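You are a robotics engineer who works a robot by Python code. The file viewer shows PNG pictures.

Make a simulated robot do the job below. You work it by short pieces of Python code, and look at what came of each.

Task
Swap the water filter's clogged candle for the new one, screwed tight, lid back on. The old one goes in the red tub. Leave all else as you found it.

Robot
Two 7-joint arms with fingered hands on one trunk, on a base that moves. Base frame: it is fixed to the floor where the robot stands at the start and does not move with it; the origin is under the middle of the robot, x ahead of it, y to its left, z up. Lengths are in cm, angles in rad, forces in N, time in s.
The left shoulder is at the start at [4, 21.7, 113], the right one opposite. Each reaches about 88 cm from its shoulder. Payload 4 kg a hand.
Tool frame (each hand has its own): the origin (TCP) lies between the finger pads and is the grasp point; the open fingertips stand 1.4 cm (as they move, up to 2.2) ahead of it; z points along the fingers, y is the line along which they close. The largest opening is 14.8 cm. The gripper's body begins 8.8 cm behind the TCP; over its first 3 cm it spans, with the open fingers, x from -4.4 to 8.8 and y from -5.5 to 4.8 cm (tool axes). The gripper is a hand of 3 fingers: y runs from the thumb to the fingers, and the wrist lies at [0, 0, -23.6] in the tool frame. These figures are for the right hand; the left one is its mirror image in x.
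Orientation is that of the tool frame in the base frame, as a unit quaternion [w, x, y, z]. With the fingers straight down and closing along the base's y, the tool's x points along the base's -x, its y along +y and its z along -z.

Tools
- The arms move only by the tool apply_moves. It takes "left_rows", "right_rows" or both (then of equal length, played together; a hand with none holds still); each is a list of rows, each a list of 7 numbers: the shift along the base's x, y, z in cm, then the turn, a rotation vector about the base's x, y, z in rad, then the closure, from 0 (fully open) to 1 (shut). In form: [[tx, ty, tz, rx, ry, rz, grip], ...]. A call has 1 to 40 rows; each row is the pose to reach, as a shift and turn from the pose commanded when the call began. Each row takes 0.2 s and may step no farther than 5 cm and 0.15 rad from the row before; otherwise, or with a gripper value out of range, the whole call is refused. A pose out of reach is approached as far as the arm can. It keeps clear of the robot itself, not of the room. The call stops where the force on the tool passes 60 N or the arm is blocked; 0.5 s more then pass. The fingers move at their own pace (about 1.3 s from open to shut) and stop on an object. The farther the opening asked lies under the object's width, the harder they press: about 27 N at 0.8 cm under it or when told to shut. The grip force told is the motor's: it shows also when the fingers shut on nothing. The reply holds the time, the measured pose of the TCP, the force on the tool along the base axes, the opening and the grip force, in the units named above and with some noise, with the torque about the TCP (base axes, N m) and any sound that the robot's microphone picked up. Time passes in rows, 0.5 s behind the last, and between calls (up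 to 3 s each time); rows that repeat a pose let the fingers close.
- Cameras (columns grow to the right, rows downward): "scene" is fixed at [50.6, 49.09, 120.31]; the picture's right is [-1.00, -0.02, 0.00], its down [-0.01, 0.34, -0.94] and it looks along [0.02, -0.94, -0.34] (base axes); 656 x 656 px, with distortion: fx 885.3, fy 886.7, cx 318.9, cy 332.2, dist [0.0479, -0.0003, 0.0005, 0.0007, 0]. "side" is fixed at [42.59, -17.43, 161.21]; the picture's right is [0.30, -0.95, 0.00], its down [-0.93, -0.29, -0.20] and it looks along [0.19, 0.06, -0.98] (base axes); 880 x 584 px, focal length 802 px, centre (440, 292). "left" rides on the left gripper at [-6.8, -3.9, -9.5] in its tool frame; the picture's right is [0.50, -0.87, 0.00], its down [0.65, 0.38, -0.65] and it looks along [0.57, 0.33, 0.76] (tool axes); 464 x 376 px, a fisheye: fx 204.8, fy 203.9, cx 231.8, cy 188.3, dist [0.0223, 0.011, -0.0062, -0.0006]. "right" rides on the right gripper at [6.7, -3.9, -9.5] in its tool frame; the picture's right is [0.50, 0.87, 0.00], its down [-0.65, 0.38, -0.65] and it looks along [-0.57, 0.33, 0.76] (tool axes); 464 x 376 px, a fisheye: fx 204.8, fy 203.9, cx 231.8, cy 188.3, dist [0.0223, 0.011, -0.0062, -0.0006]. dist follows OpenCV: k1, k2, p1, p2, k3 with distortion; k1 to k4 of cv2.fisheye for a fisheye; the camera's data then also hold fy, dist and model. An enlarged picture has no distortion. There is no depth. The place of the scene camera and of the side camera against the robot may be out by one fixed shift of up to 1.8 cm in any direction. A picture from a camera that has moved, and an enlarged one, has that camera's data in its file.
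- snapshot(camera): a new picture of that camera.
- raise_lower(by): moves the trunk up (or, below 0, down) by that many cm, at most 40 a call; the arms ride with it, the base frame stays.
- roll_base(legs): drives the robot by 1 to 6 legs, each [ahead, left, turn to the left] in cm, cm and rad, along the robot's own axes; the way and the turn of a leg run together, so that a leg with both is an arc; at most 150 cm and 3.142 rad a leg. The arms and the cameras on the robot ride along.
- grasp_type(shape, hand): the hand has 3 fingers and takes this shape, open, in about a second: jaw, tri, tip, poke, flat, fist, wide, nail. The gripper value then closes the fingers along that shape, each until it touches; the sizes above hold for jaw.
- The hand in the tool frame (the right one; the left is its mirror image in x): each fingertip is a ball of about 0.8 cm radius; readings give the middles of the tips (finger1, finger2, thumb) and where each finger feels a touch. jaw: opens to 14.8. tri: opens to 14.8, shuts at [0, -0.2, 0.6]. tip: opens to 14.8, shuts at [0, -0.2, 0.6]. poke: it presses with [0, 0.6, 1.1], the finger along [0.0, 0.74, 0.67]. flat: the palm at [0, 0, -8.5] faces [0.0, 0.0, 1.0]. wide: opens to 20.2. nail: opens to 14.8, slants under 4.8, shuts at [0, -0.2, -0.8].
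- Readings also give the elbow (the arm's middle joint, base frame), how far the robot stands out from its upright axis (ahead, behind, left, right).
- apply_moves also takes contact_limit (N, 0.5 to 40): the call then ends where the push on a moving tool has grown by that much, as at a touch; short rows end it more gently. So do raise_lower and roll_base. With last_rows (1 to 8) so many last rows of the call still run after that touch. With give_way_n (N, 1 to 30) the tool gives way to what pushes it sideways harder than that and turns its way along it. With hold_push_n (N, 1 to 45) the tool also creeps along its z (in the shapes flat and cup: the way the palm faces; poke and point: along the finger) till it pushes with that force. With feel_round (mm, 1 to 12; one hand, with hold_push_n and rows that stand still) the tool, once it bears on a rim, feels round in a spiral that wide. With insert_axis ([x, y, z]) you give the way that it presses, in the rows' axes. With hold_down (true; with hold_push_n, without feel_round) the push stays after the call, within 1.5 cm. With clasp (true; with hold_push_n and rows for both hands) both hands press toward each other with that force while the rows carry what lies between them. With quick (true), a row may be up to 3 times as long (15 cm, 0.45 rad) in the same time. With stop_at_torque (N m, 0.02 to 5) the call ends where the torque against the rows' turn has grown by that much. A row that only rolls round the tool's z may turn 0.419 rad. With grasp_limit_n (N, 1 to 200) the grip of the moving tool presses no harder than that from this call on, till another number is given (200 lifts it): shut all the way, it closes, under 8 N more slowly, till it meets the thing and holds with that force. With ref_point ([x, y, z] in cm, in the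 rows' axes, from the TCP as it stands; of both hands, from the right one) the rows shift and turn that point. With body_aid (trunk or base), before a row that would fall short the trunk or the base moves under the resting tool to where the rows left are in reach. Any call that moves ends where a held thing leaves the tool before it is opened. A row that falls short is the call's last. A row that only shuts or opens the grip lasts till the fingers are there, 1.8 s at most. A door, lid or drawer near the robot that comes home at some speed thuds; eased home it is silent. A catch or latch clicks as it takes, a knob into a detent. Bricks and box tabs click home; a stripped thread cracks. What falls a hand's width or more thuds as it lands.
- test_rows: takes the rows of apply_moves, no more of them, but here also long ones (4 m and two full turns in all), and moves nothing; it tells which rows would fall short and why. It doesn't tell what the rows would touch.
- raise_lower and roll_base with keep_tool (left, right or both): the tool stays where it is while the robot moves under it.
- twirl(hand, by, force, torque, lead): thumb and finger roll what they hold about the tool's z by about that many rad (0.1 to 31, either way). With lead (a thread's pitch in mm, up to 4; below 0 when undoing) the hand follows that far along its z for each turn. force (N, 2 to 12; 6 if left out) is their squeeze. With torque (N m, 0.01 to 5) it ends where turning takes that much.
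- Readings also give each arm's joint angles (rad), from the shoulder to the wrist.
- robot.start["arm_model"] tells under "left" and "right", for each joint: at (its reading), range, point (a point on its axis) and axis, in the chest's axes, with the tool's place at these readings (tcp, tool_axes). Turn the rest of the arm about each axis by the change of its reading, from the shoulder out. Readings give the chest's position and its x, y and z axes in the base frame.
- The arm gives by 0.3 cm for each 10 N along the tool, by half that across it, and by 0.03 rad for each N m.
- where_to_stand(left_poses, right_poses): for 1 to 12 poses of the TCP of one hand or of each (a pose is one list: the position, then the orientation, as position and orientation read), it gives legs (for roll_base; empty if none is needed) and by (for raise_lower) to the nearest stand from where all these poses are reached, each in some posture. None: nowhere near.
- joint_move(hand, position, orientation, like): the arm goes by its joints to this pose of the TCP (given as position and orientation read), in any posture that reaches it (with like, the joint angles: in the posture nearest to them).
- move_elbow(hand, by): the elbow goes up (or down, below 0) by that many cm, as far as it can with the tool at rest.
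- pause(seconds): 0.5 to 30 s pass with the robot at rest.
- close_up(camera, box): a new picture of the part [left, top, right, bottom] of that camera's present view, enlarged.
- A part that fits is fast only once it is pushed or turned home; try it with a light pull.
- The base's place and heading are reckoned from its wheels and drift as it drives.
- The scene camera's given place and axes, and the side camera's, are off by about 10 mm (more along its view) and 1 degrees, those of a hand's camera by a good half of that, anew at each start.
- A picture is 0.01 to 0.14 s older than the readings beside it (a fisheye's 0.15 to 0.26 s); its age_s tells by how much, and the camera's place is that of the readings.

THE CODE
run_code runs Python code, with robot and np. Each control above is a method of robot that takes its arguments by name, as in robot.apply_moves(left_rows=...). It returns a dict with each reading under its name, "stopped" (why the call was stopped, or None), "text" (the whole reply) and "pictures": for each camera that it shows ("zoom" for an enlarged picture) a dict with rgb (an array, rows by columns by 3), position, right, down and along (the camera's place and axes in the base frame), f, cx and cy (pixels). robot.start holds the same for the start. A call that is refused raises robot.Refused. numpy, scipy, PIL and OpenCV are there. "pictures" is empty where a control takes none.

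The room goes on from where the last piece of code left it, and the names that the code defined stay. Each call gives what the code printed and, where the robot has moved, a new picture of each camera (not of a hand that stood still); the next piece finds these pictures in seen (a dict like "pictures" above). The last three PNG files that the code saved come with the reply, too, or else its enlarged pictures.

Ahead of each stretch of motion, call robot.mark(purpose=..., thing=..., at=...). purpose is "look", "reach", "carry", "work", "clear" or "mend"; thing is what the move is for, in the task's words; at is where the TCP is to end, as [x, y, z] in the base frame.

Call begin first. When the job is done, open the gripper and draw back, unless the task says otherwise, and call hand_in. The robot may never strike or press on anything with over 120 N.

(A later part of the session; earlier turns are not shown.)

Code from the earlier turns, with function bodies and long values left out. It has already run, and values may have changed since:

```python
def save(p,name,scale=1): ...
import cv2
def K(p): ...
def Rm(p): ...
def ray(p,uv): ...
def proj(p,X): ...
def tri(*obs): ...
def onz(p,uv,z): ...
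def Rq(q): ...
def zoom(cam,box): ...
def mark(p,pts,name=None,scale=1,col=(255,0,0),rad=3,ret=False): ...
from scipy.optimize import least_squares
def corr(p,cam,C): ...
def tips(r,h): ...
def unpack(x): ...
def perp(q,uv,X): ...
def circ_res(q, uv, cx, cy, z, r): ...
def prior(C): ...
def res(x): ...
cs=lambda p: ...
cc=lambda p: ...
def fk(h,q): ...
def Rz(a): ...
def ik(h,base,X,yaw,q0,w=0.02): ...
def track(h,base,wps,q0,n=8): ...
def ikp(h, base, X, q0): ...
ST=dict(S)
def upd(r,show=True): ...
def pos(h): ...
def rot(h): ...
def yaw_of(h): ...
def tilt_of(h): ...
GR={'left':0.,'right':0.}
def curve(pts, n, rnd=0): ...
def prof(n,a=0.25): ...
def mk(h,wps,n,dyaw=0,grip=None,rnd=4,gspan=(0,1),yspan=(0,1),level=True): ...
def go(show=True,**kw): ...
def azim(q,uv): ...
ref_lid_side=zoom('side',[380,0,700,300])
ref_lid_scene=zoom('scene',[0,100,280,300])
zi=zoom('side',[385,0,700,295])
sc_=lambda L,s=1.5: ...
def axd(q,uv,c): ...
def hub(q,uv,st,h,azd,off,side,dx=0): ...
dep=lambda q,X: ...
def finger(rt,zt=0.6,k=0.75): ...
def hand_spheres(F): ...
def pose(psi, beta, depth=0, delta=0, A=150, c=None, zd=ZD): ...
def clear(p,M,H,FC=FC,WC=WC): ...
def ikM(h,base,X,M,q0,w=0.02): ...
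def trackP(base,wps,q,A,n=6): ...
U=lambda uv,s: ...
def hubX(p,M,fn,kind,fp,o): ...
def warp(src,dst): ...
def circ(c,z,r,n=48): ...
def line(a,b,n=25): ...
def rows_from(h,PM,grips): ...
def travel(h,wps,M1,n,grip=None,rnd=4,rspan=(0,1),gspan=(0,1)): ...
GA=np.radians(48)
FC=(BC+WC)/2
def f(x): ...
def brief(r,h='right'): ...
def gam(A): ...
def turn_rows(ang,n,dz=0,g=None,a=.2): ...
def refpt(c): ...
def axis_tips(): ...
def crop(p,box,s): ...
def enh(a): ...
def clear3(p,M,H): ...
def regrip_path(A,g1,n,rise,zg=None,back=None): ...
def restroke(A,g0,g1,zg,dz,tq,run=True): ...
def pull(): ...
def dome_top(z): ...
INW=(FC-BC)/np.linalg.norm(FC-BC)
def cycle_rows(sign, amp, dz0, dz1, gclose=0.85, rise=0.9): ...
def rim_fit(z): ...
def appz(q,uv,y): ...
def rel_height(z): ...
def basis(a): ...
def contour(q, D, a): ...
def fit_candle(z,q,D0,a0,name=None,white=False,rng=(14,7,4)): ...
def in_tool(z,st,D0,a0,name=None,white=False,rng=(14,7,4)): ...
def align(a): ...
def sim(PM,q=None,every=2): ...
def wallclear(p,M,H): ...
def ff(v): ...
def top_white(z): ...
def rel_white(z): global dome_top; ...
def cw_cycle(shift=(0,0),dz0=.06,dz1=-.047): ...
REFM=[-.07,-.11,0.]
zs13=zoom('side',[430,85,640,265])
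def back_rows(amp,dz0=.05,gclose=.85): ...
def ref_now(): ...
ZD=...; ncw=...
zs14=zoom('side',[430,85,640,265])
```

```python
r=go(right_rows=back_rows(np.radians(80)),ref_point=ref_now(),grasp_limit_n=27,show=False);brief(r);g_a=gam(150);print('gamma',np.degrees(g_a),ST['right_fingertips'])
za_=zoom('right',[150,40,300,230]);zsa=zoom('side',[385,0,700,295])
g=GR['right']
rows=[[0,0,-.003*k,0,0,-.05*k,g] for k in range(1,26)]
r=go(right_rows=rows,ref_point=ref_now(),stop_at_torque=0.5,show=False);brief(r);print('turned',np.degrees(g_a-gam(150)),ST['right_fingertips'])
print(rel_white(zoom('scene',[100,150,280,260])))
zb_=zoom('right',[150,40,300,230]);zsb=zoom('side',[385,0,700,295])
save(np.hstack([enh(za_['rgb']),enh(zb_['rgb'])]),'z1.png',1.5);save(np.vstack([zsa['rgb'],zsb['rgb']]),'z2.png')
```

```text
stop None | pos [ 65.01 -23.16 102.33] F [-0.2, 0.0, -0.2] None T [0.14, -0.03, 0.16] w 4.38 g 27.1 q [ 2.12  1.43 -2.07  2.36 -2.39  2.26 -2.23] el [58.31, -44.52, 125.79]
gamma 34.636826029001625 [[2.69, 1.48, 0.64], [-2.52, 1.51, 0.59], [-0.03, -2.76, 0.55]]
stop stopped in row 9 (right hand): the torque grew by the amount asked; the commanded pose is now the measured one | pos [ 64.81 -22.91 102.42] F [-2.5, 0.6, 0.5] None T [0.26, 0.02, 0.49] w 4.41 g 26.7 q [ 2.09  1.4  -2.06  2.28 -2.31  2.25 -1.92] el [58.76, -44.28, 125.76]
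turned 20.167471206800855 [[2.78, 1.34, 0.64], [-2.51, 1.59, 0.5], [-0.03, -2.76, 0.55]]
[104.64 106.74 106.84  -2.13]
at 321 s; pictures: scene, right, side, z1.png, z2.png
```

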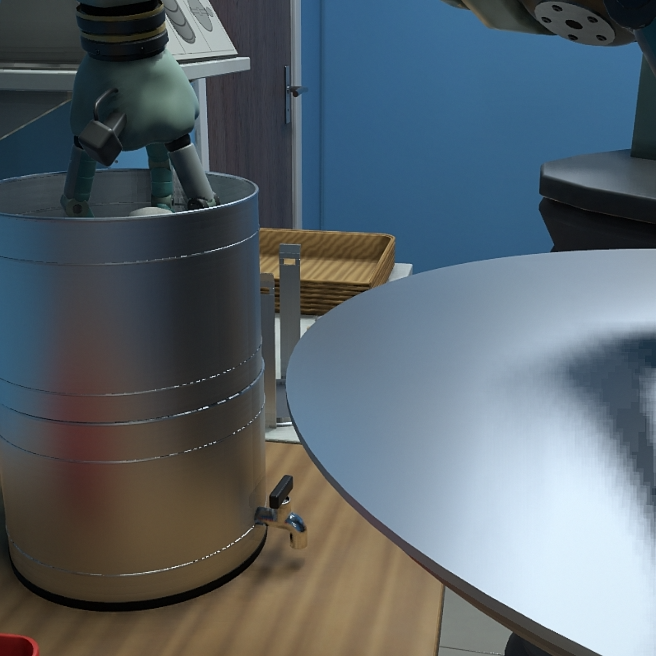

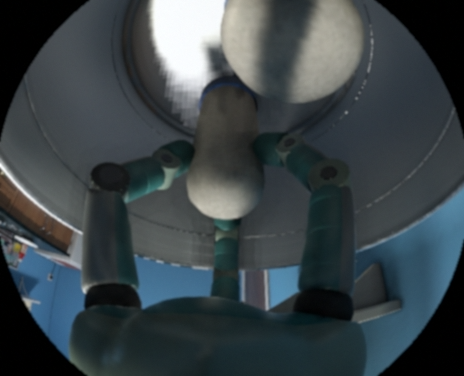

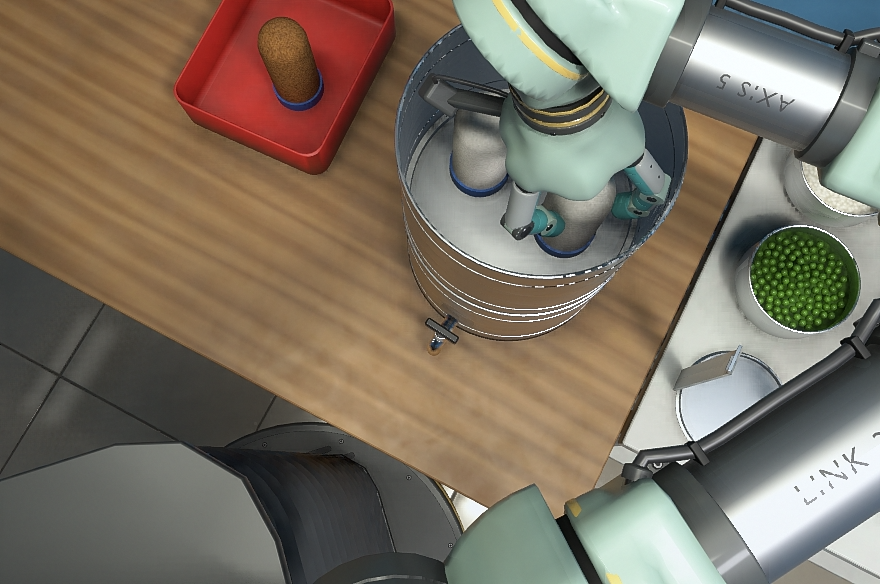

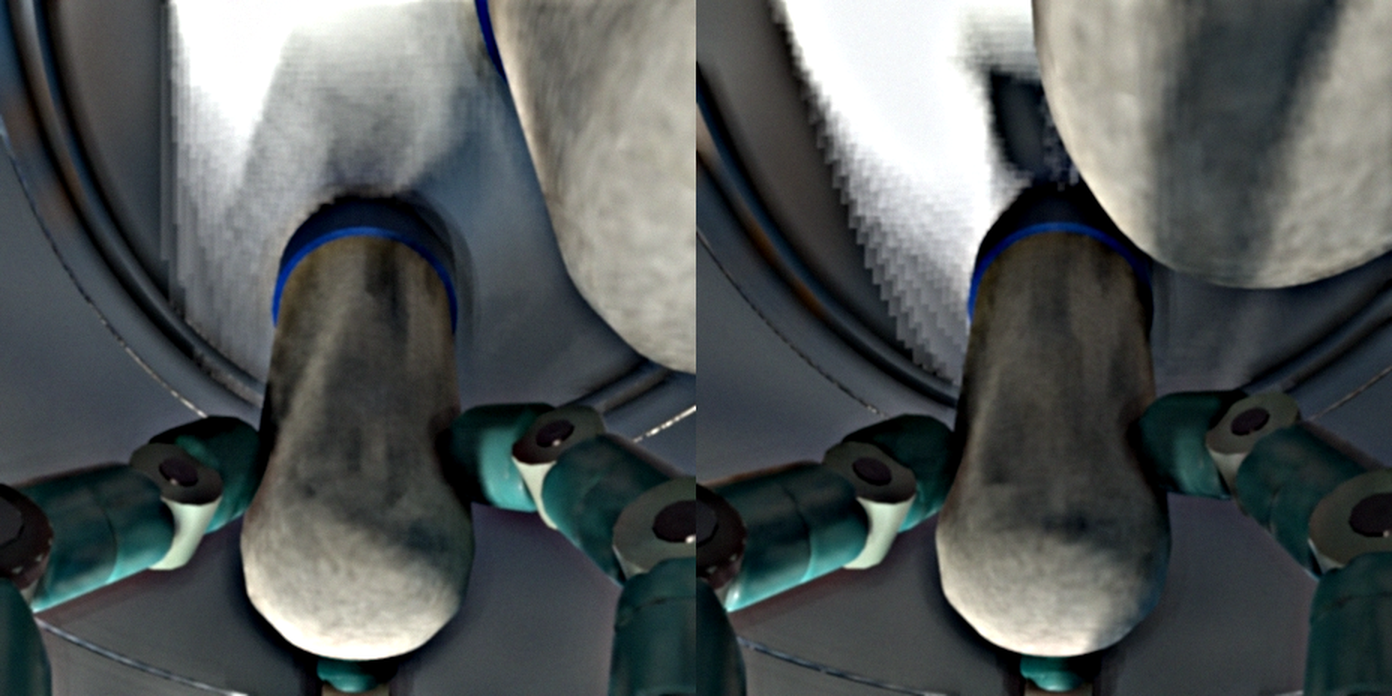

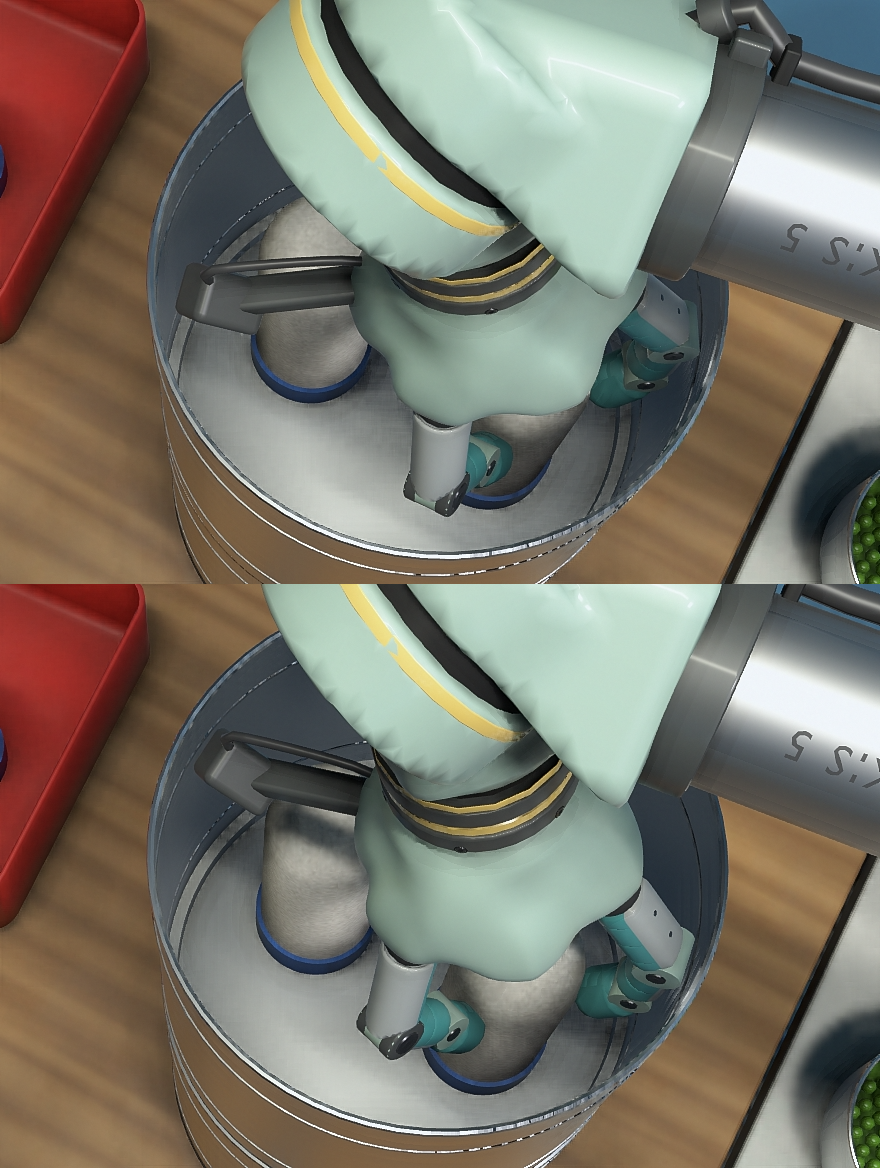

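```python
g_b=gam(150)
rows=[[0,0,0,0,0,-.025*k,g] for k in range(1,17)]
r=go(right_rows=rows,ref_point=ref_now(),stop_at_torque=0.38,show=False);brief(r);print('turned',np.degrees(g_b-gam(150)),ST['right_fingertips'])
print(rel_white(zoom('scene',[100,150,280,260])))
zc_=zoom('right',[150,40,300,230]);zsc=zoom('side',[385,0,700,295])
save(np.hstack([enh(zb_['rgb']),enh(zc_['rgb'])]),'z1.png',1.5);save(np.vstack([zsb['rgb'],zsc['rgb']]),'z2.png')
```

```text
stop stopped in row 4 (right hand): the torque grew by the amount asked; the commanded pose is now the measured one | pos [ 64.74 -22.72 102.27] F [-4.3, 0.9, 0.2] None T [0.15, 0.11, 0.7] w 4.46 g 26.8 q [ 2.08  1.41 -2.05  2.27 -2.29  2.25 -1.89] el [58.4, -44.35, 125.9]
turned 2.5901275474171337 [[2.71, 1.42, 0.6], [-2.55, 1.54, 0.51], [0.01, -2.87, 0.45]]
[104.62 107.18 106.82  -2.46]
at 323 s; pictures: scene, side, z1.png, z2.png
```

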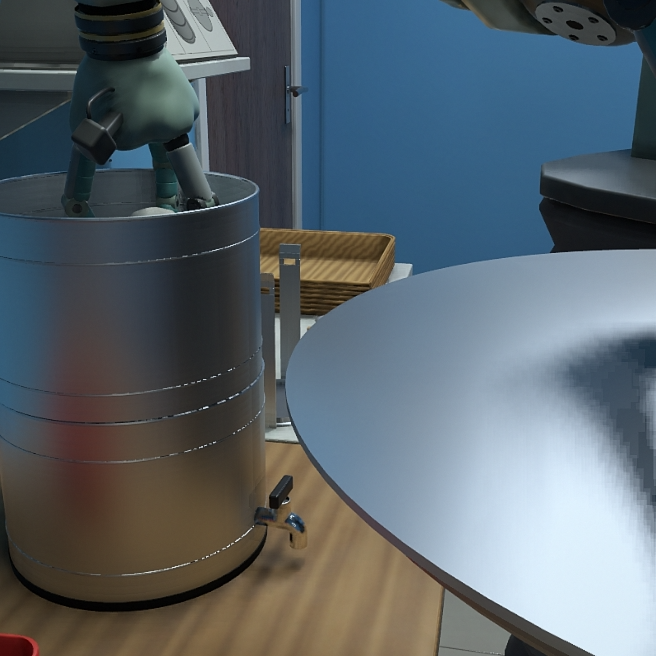

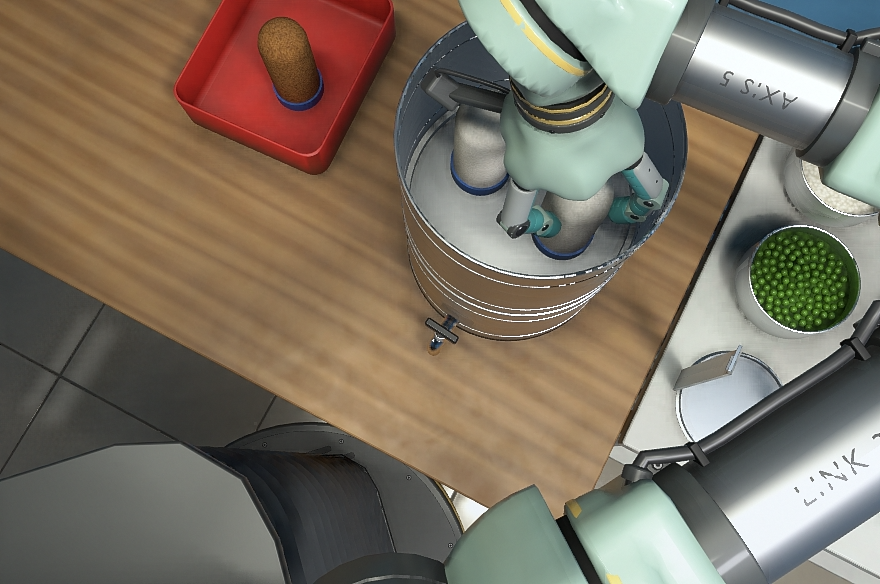

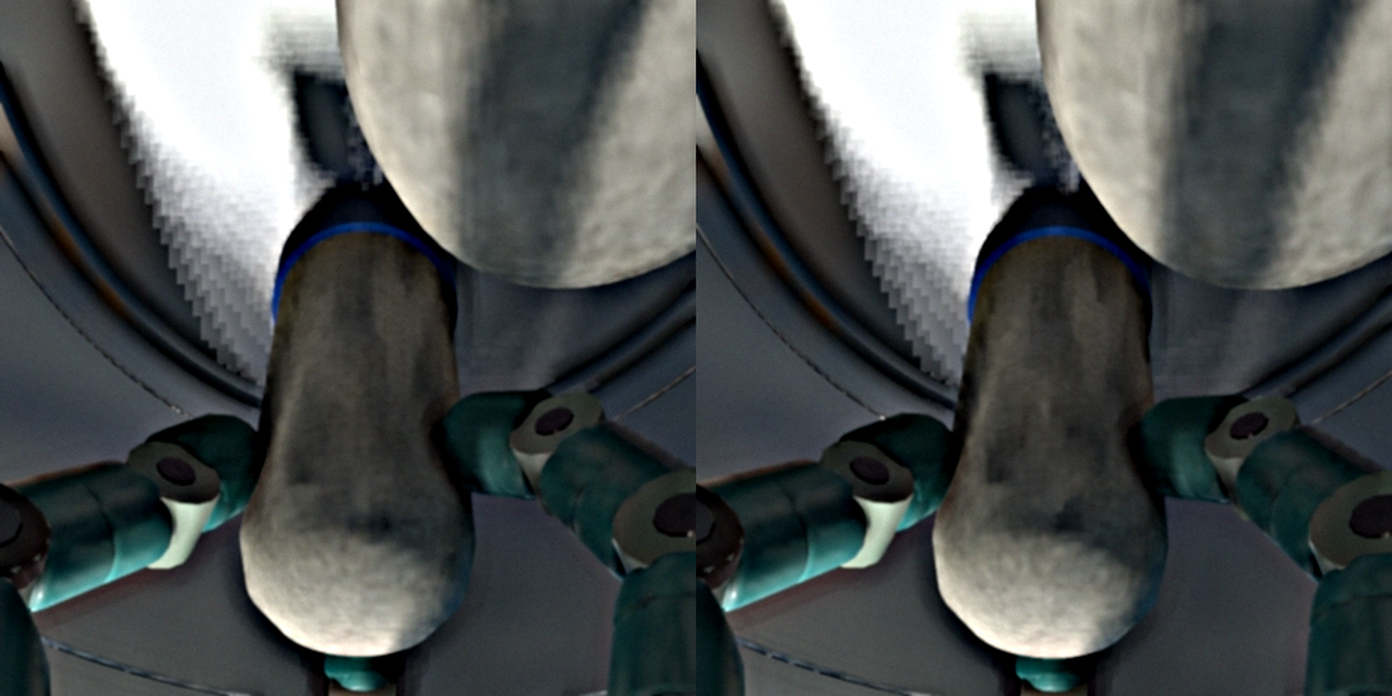

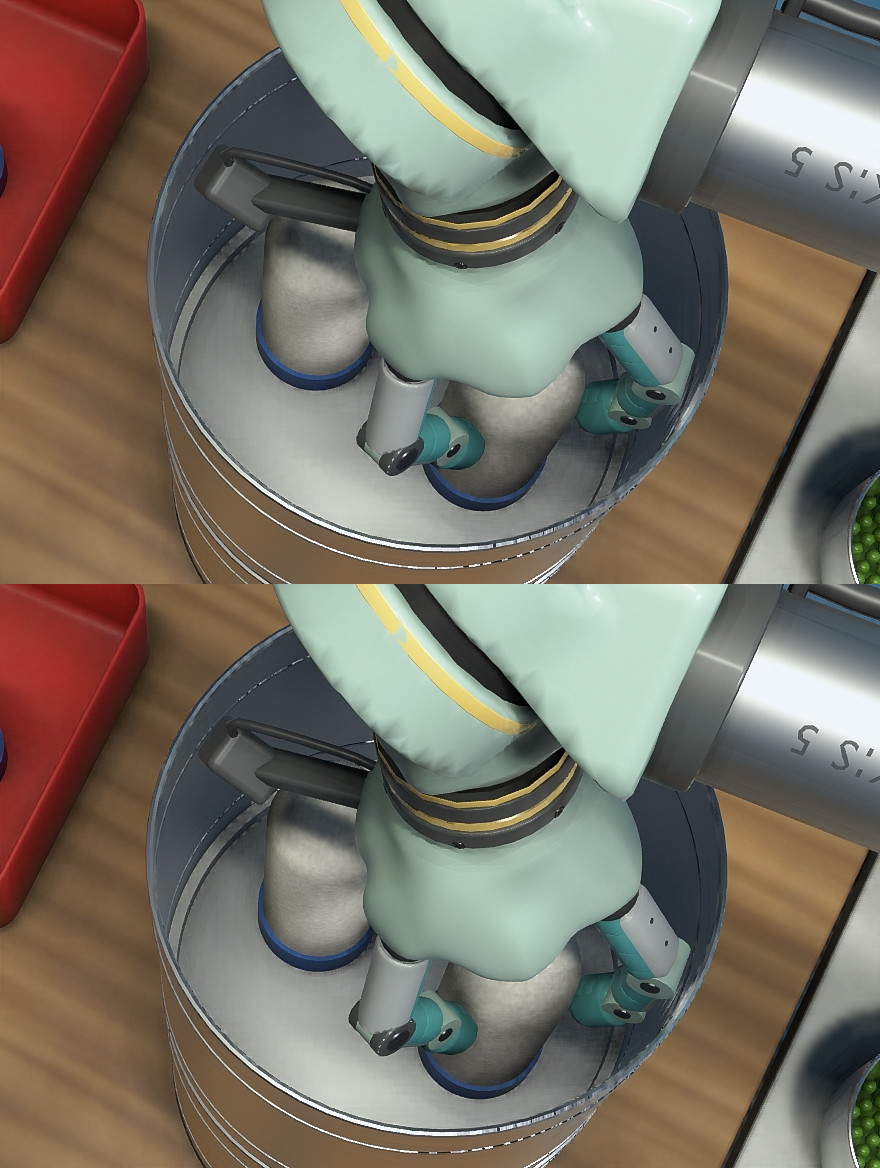

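```python
p=pos('right');BA=axis_tips()[:2];FA=np.array([66.75,-18.6]);WA=2*FA-BA;ZD=102.25
inw=(FA-BA)/np.linalg.norm(FA-BA)
PM,gs=travel('right',[p+np.r_[.25*inw,1.5],p+np.r_[1.0*inw,5],p+np.r_[1.5*inw,11]],rot('right').as_matrix(),8,rnd=.7)
Hs=hand_spheres(finger(3.6,.6,.7));print(BA,[clear3(p_,M,Hs) for p_,M in [(p,rot('right').as_matrix())]+PM])
rows=[[0,0,0,0,0,0,.615]]*2+rows_from('right',PM,[.615]*len(PM))
t=robot.test_rows(right_rows=rows);print(t['text'])
if 'every row is in reach' in t['text']:
    robot.mark(purpose='clear',thing='the new candle',at=[float(v) for v in PM[-1][0]])
    r=go(right_rows=rows,show=False);brief(r)
```

```text
[ 64.811 -22.822] [(0.23, 2.22, 0.07), (0.33, 2.42, 0.15), (0.62, 2.58, 0.51), (1.44, 3.15, 1.37), (2.49, 4.1, 2.59), (3.54, 5.15, 3.96), (4.89, 6.33, 5.45), (6.26, 7.54, 6.87), (6.85, 8.07, 7.47)]
right 8 rows, max step 1.68 cm 0.000 rad
every row is in reach
right fingertips at the last pose, as now bent (base frame): [[68.2, -20.4, 112.3], [65.2, -24.5, 113.5], [63.2, -20.0, 112.5]]
stop None | pos [ 65.62 -21.47 113.28] F [0.9, -0.1, 0.3] None T [0.01, -0.03, 0.01] w 5.74 g 0.1 q [ 2.37  1.3  -2.03  2.14 -2.3   2.62 -2.15] el [59.12, -42.29, 131.2]
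at 326 s; pictures: scene, right, side
```

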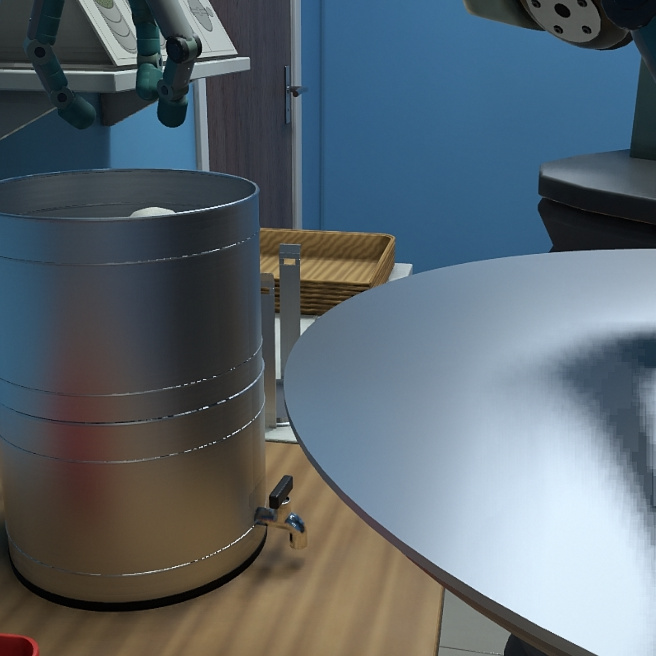

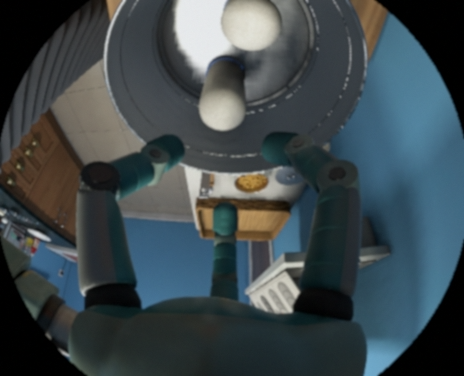

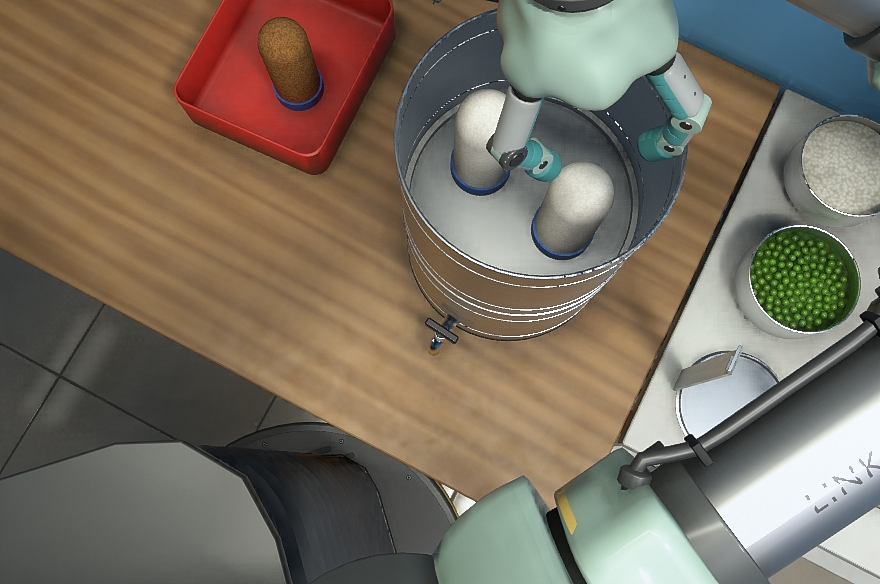

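```python
robot.mark(purpose='carry',thing="the filter's lid",at=[56.5,11.3,115])
r=upd(robot.roll_base(legs=[[0,0,-0.61]]),False);brief(r,'left');print(r['robot x, y, heading'],pos('right'),r['left_fingertips'])
zi2=zoom('side',[385,0,700,295]);save(zi2,'z1.png',1.4)
```

```text
stop None | pos [ 56.81  10.32 114.96] F [0.4, 0.2, -2.1] None T [0.04, 0.01, 0.0] w 3.7 g 19.4 q [ 2.02  0.66 -1.61  2.05 -1.81  1.98 -0.84] el [48.82, 37.28, 135.98]
[16.29, -3.86, -0.025] [ 46.16 -46.93 113.39] [[-1.72, 0.94, 0.32], [1.72, 0.92, 0.32], [-0.07, -2.29, 0.3]]
at 329 s; pictures: scene, right, left, side, z1.png
```

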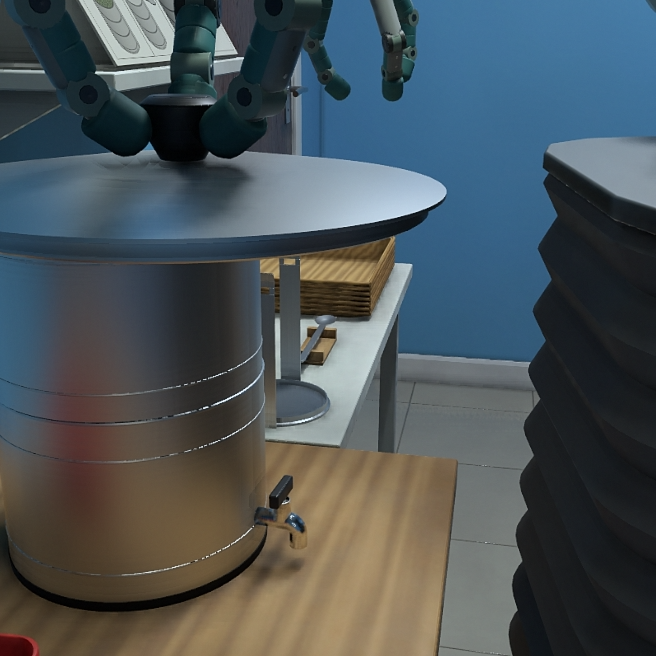

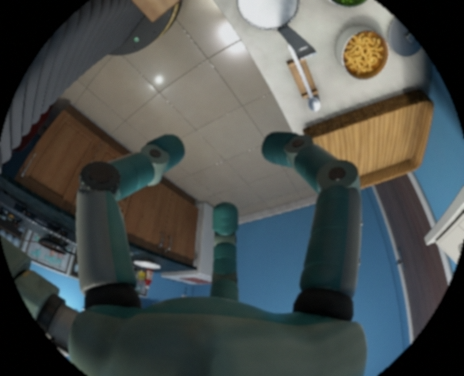

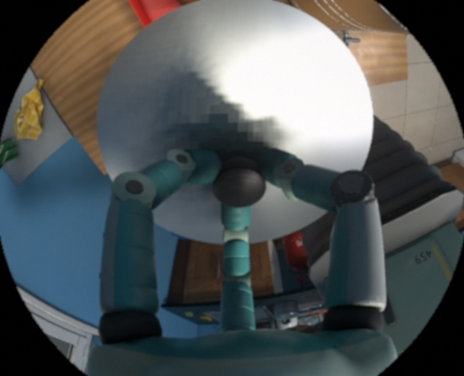

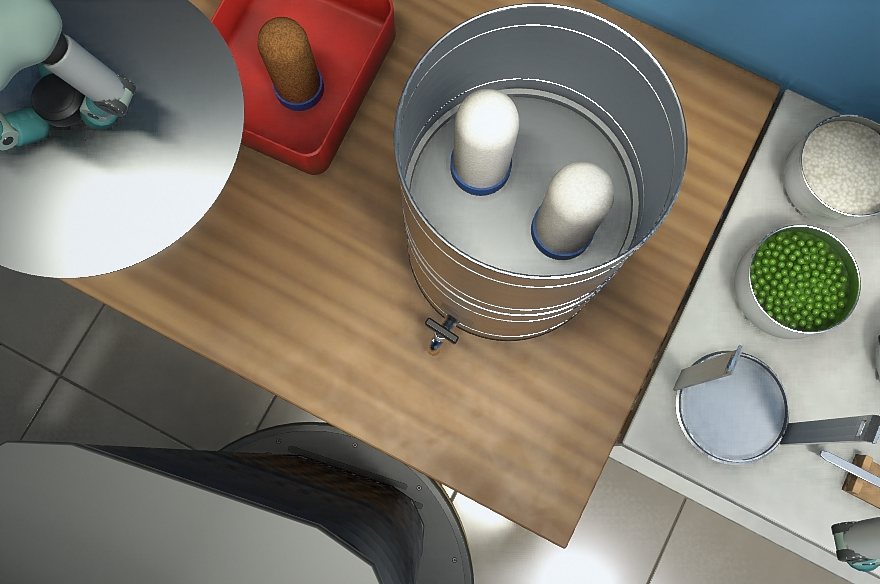

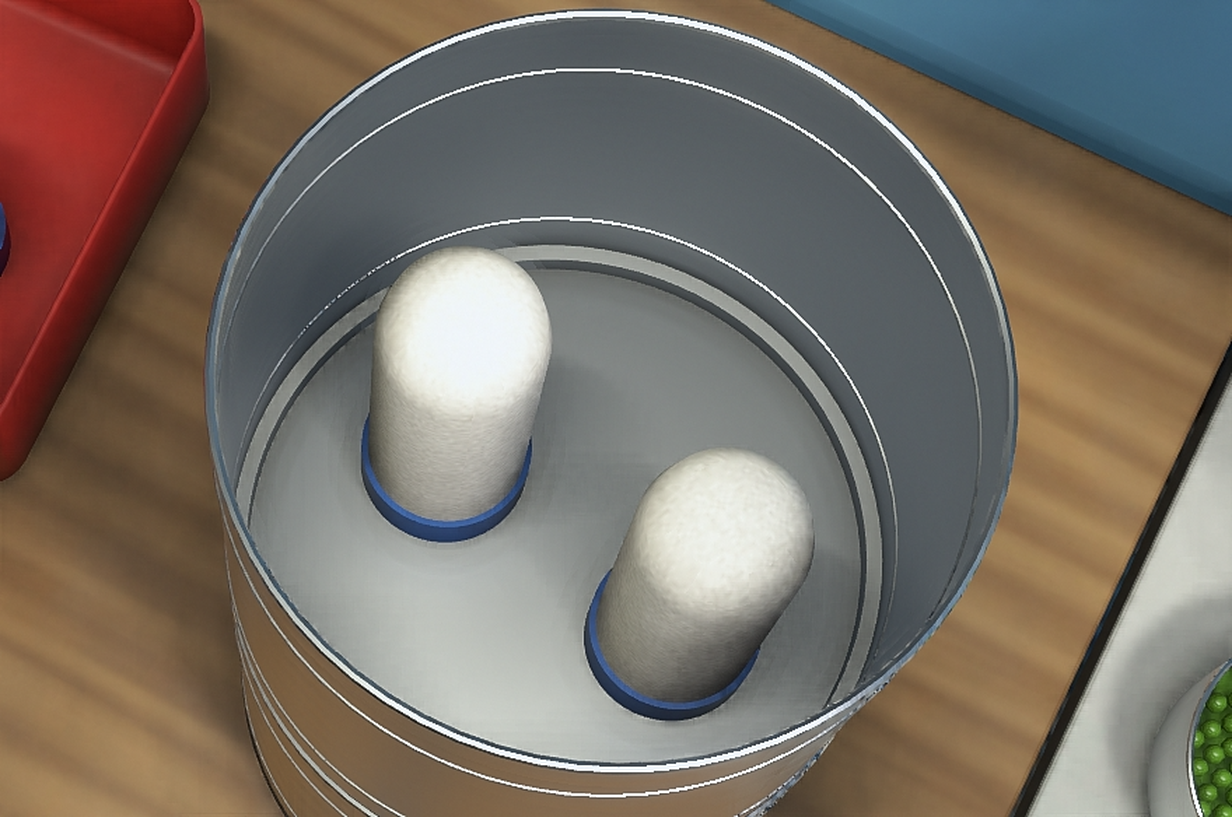

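```python
def rim_fit2(z):
    q=cs(z);a=z['rgb'].astype(np.float32).mean(2);pts=[]
    for t in np.radians(np.r_[np.arange(150,215,5),np.arange(-50,50,5)]):
        rr=np.linspace(9.8,10.9,56);X=np.stack([FC[0]+rr*np.cos(t),FC[1]+rr*np.sin(t),106.6+0*rr],1);uv=proj(q,X).astype(np.float32)
        v=cv2.remap(a,uv[None,:,0],uv[None,:,1],cv2.INTER_LINEAR)[0];w=np.clip(v-200,0,None)
        if w.sum()>0: pts.append((X[:,:2]*w[:,None]).sum(0)/w.sum())
    pts=np.array(pts);s=least_squares(lambda c:np.linalg.norm(pts-c[:2],axis=1)-c[2],[*FC,10.3],loss='soft_l1',f_scale=.05);return s.x,len(pts)
c0,c1=rim_fit2(zi),rim_fit2(zi2);print(c0,c1);dch=(c1[0]-c0[0])[:2]
tgt=np.r_[np.array([66.66,-18.5])+dch+[.07,-.13],111.9]
robot.mark(purpose='carry',thing="the filter's lid",at=[float(tgt[0]),float(tgt[1]),109.85])
rows=mk('left',[[tgt[0],tgt[1],114.6],tgt],15,rnd=2.7)
t=robot.test_rows(left_rows=rows);print(t['text'])
if 'every row is in reach' in t['text']:
    r=go(left_rows=rows,show=False);brief(r,'left');print(r['left_orientation'],r['left_fingertips'])
    zl_side=zoom('side',[380,0,700,300]);zl_scene=zoom('scene',[0,100,280,300]);save(zl_side,'z1.png',1.4);save(zl_scene,'z2.png',1.6)
```

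```text
(array([ 66.059, -18.689,  10.312]), 33) (array([ 66.122, -18.661,  10.352]), 33)
left max step 2.62 cm 0.001 rad
every row is in reach
left fingertips at the last pose, as now bent (base frame): [[68.5, -17.6, 111.6], [65.1, -17.5, 111.6], [66.7, -20.8, 111.5]]
stop None | pos [ 66.91 -18.54 111.71] F [0.0, 0.5, -2.4] None T [0.03, 0.01, -0.01] w 3.68 g 19.7 q [ 1.91 -0.2  -1.7   1.01 -1.81  1.92 -1.  ] el [53.76, 6.71, 134.48]
[-0.001, 0.008, 1.0, 0.0] [[-1.72, 0.94, 0.32], [1.72, 0.92, 0.32], [-0.07, -2.29, 0.3]]
at 332 s; pictures: scene, left, side, z1.png, z2.png
```

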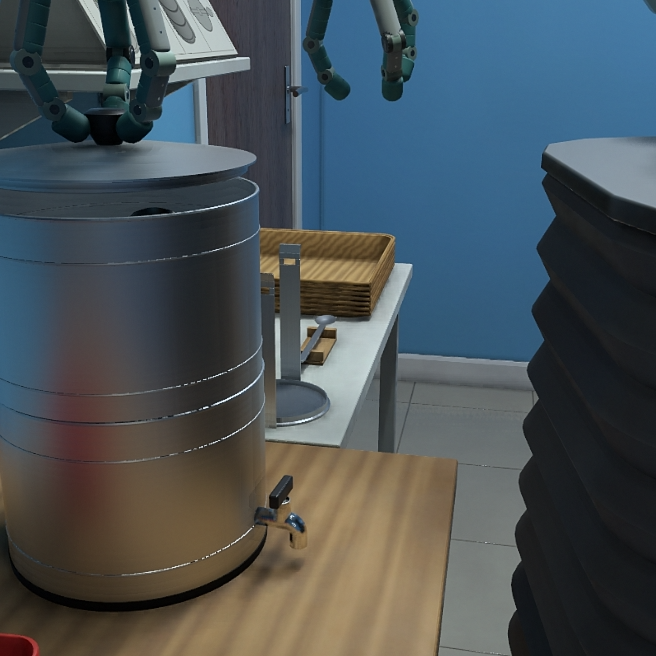

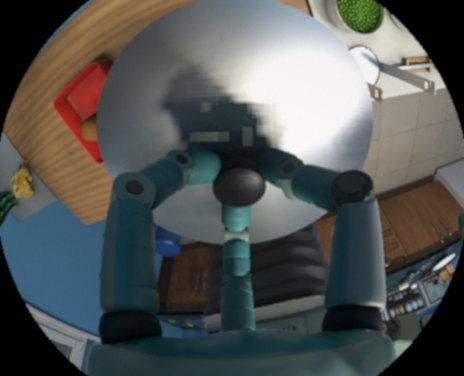

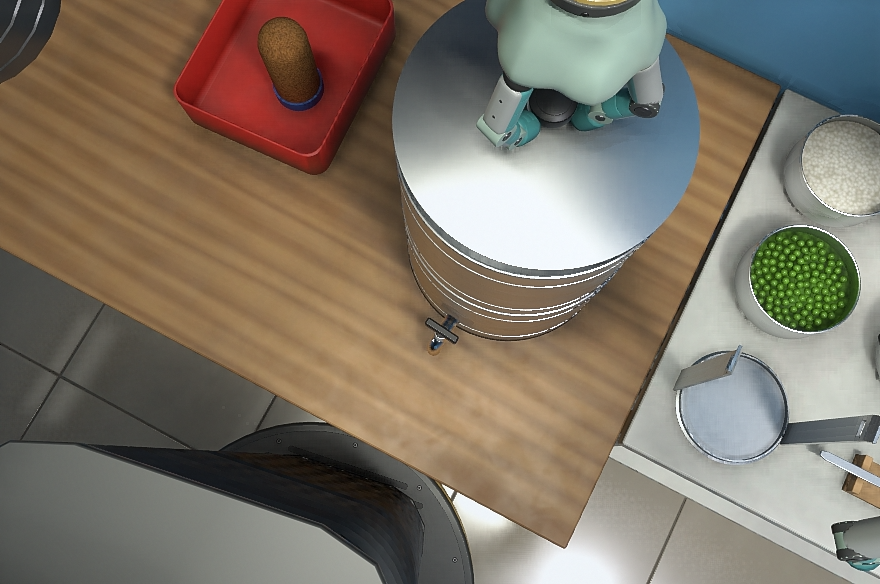

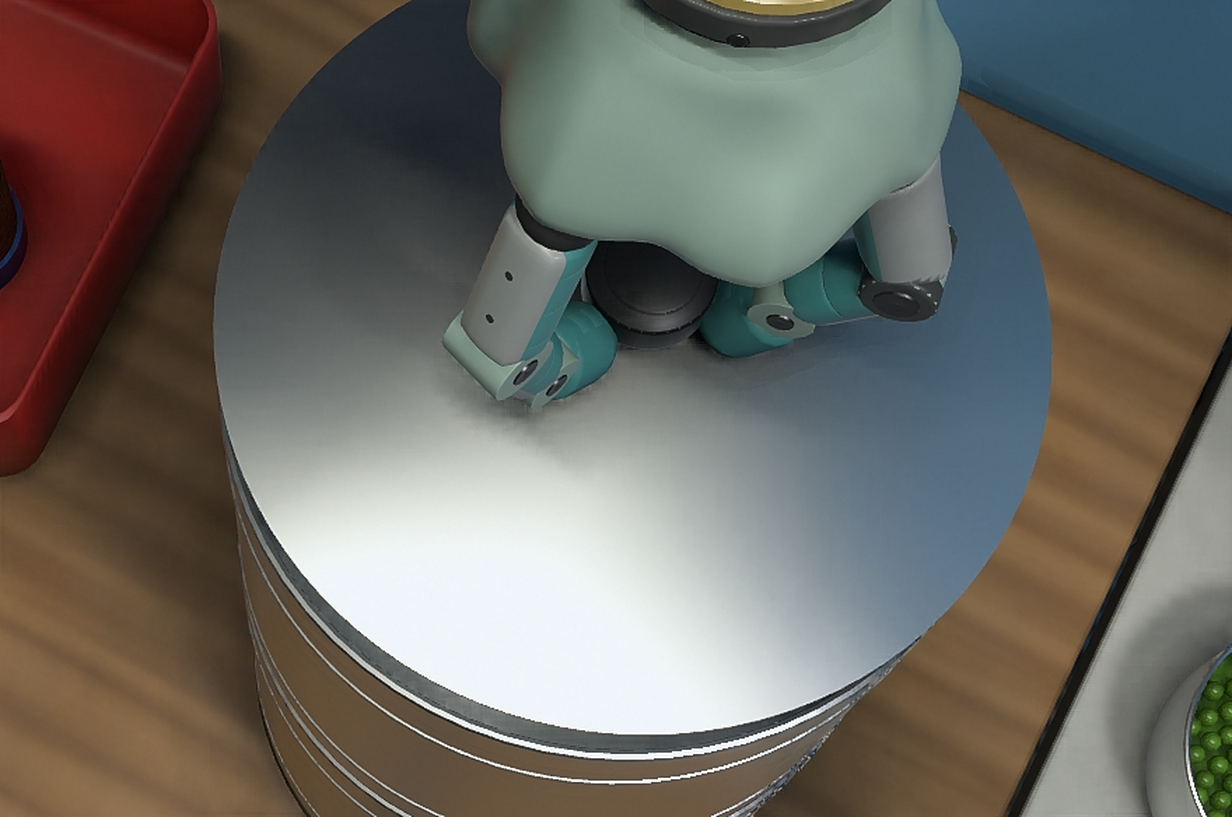

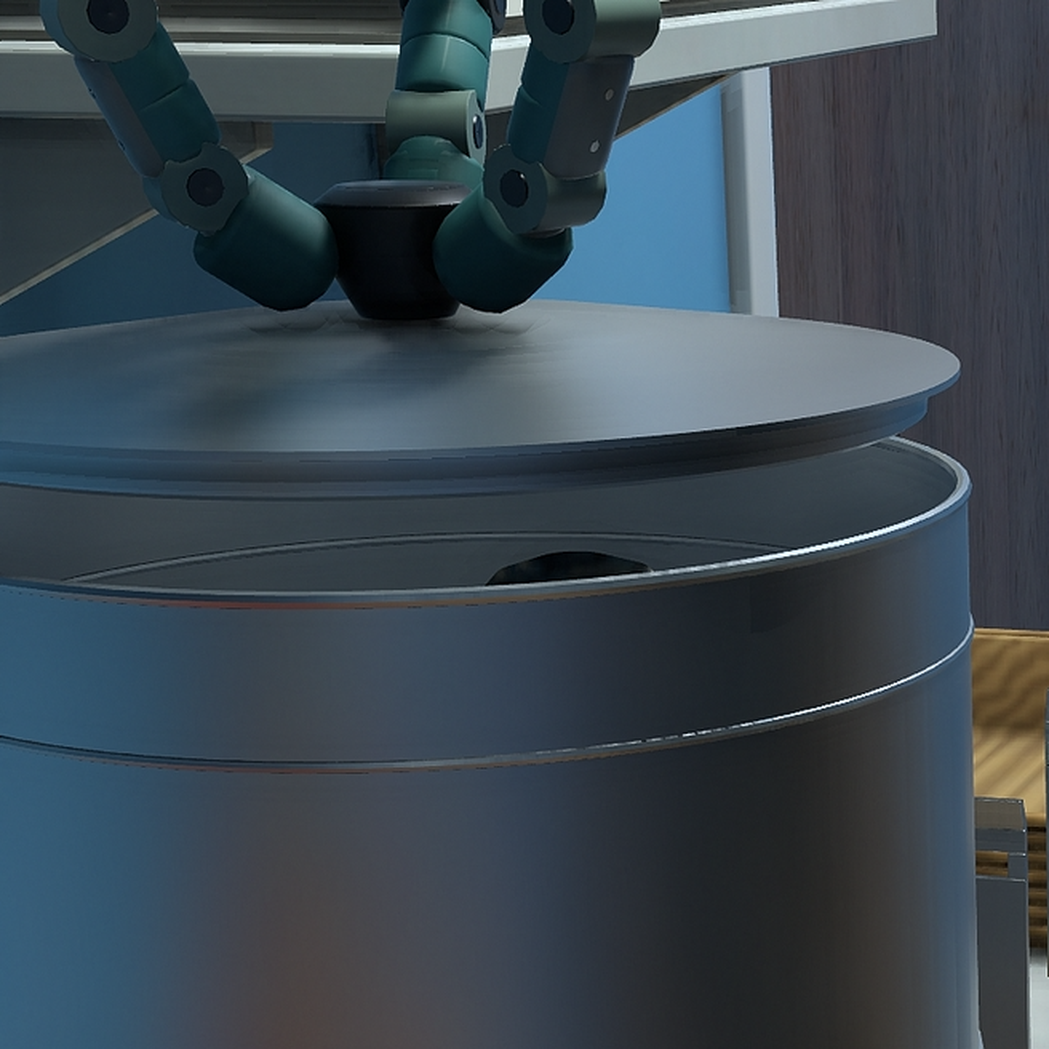

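```python
ls=[U(p,1.4) for p in [(405,0),(290,105),(228,230),(214,330),(232,450),(300,572),(420,678),(560,729),(660,735),(790,710),(915,640),(1010,515),(1052,360),(1030,225),(975,120)]]
lc=[U(p,1.6) for p in [(10,447),(150,451),(300,451),(500,448),(700,430),(850,408),(935,390),(961,367),(930,343),(820,321),(650,305),(100,324),(10,337)]]
qa,qb=cs(zl_side),cc(zl_scene)
f=lambda v:[circ_res(qa,uv,v[0],v[1],v[2],10.546)/.03 for uv in ls]+[circ_res(qb,uv,v[0],v[1],v[2],10.546)/.08 for uv in lc]
s_=least_squares(f,[66.3,-18.7,108.8],loss='soft_l1');print(s_.x,np.round(s_.fun,1))
for uv in [(316,206),(478,203)]:
    o,d=ray(qb,U(uv,1.6));print(o+d*(s_.x[1]-o[1])/d[1])
want=np.array([66.017,-18.688])+dch+[.03,0];dl=want-s_.x[:2];h=s_.x[2]-106.856;print('shift',dl,'height',h)
if np.linalg.norm(dl)<.8:
    g=GR['left'];rows=[]
    for z,s in zip((.25,.55,.9,1.25,1.55,1.8,2.0,2.15,2.3,2.45,2.6),(.5,1,1,1,1,1,1,1,1,1,1)): rows.append([float(dl[0]*s),float(dl[1]*s),-z,0,0,0,g])
    z0=pos('left')[2];r=go(left_rows=rows,contact_limit=4,show=False);brief(r,'left');print('sank',z0-pos('left')[2])
    zl2_side=zoom('side',[380,0,700,300]);zl2_scene=zoom('scene',[0,100,280,300])
    save(np.vstack([ref_lid_scene['rgb'][:470],zl2_scene['rgb'][:470]]),'z2.png',1.3);save(np.vstack([ref_lid_side['rgb'],zl2_side['rgb']]),'z1.png')
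```

```text
[ 66.419 -18.668 108.982] [ 2.1 -1.4 -2.3 -2.3 -0.7 -1.1  1.6  1.3  0.  -0.4 -0.4 -3.9 -1.4 -1.3
 -0.1 -0.9 -1.8 -2.2 -1.5 -1.8 -1.5  0.2  0.3 -0.5 -0.9 -0.2 -0.4 -0.7]
[ 67.943 -18.668 112.032]
[ 64.873 -18.668 112.096]
shift [-0.309  0.007] height 2.1256387846616462
stop stopped in row 11 (left hand): the force on the tool changed by as much as was asked; the commanded pose now lies on the row's line, as far along as the tool got | pos [ 66.49 -18.45 109.86] F [0.0, -0.8, -0.8] None T [-0.09, 0.01, 0.0] w 3.66 g 19.9 q [ 1.87 -0.18 -1.7   1.07 -1.83  1.88 -0.94] el [54.5, 7.3, 133.22]
sank 1.8499999999999943
at 335 s; pictures: scene, left, side, z2.png, z1.png
```

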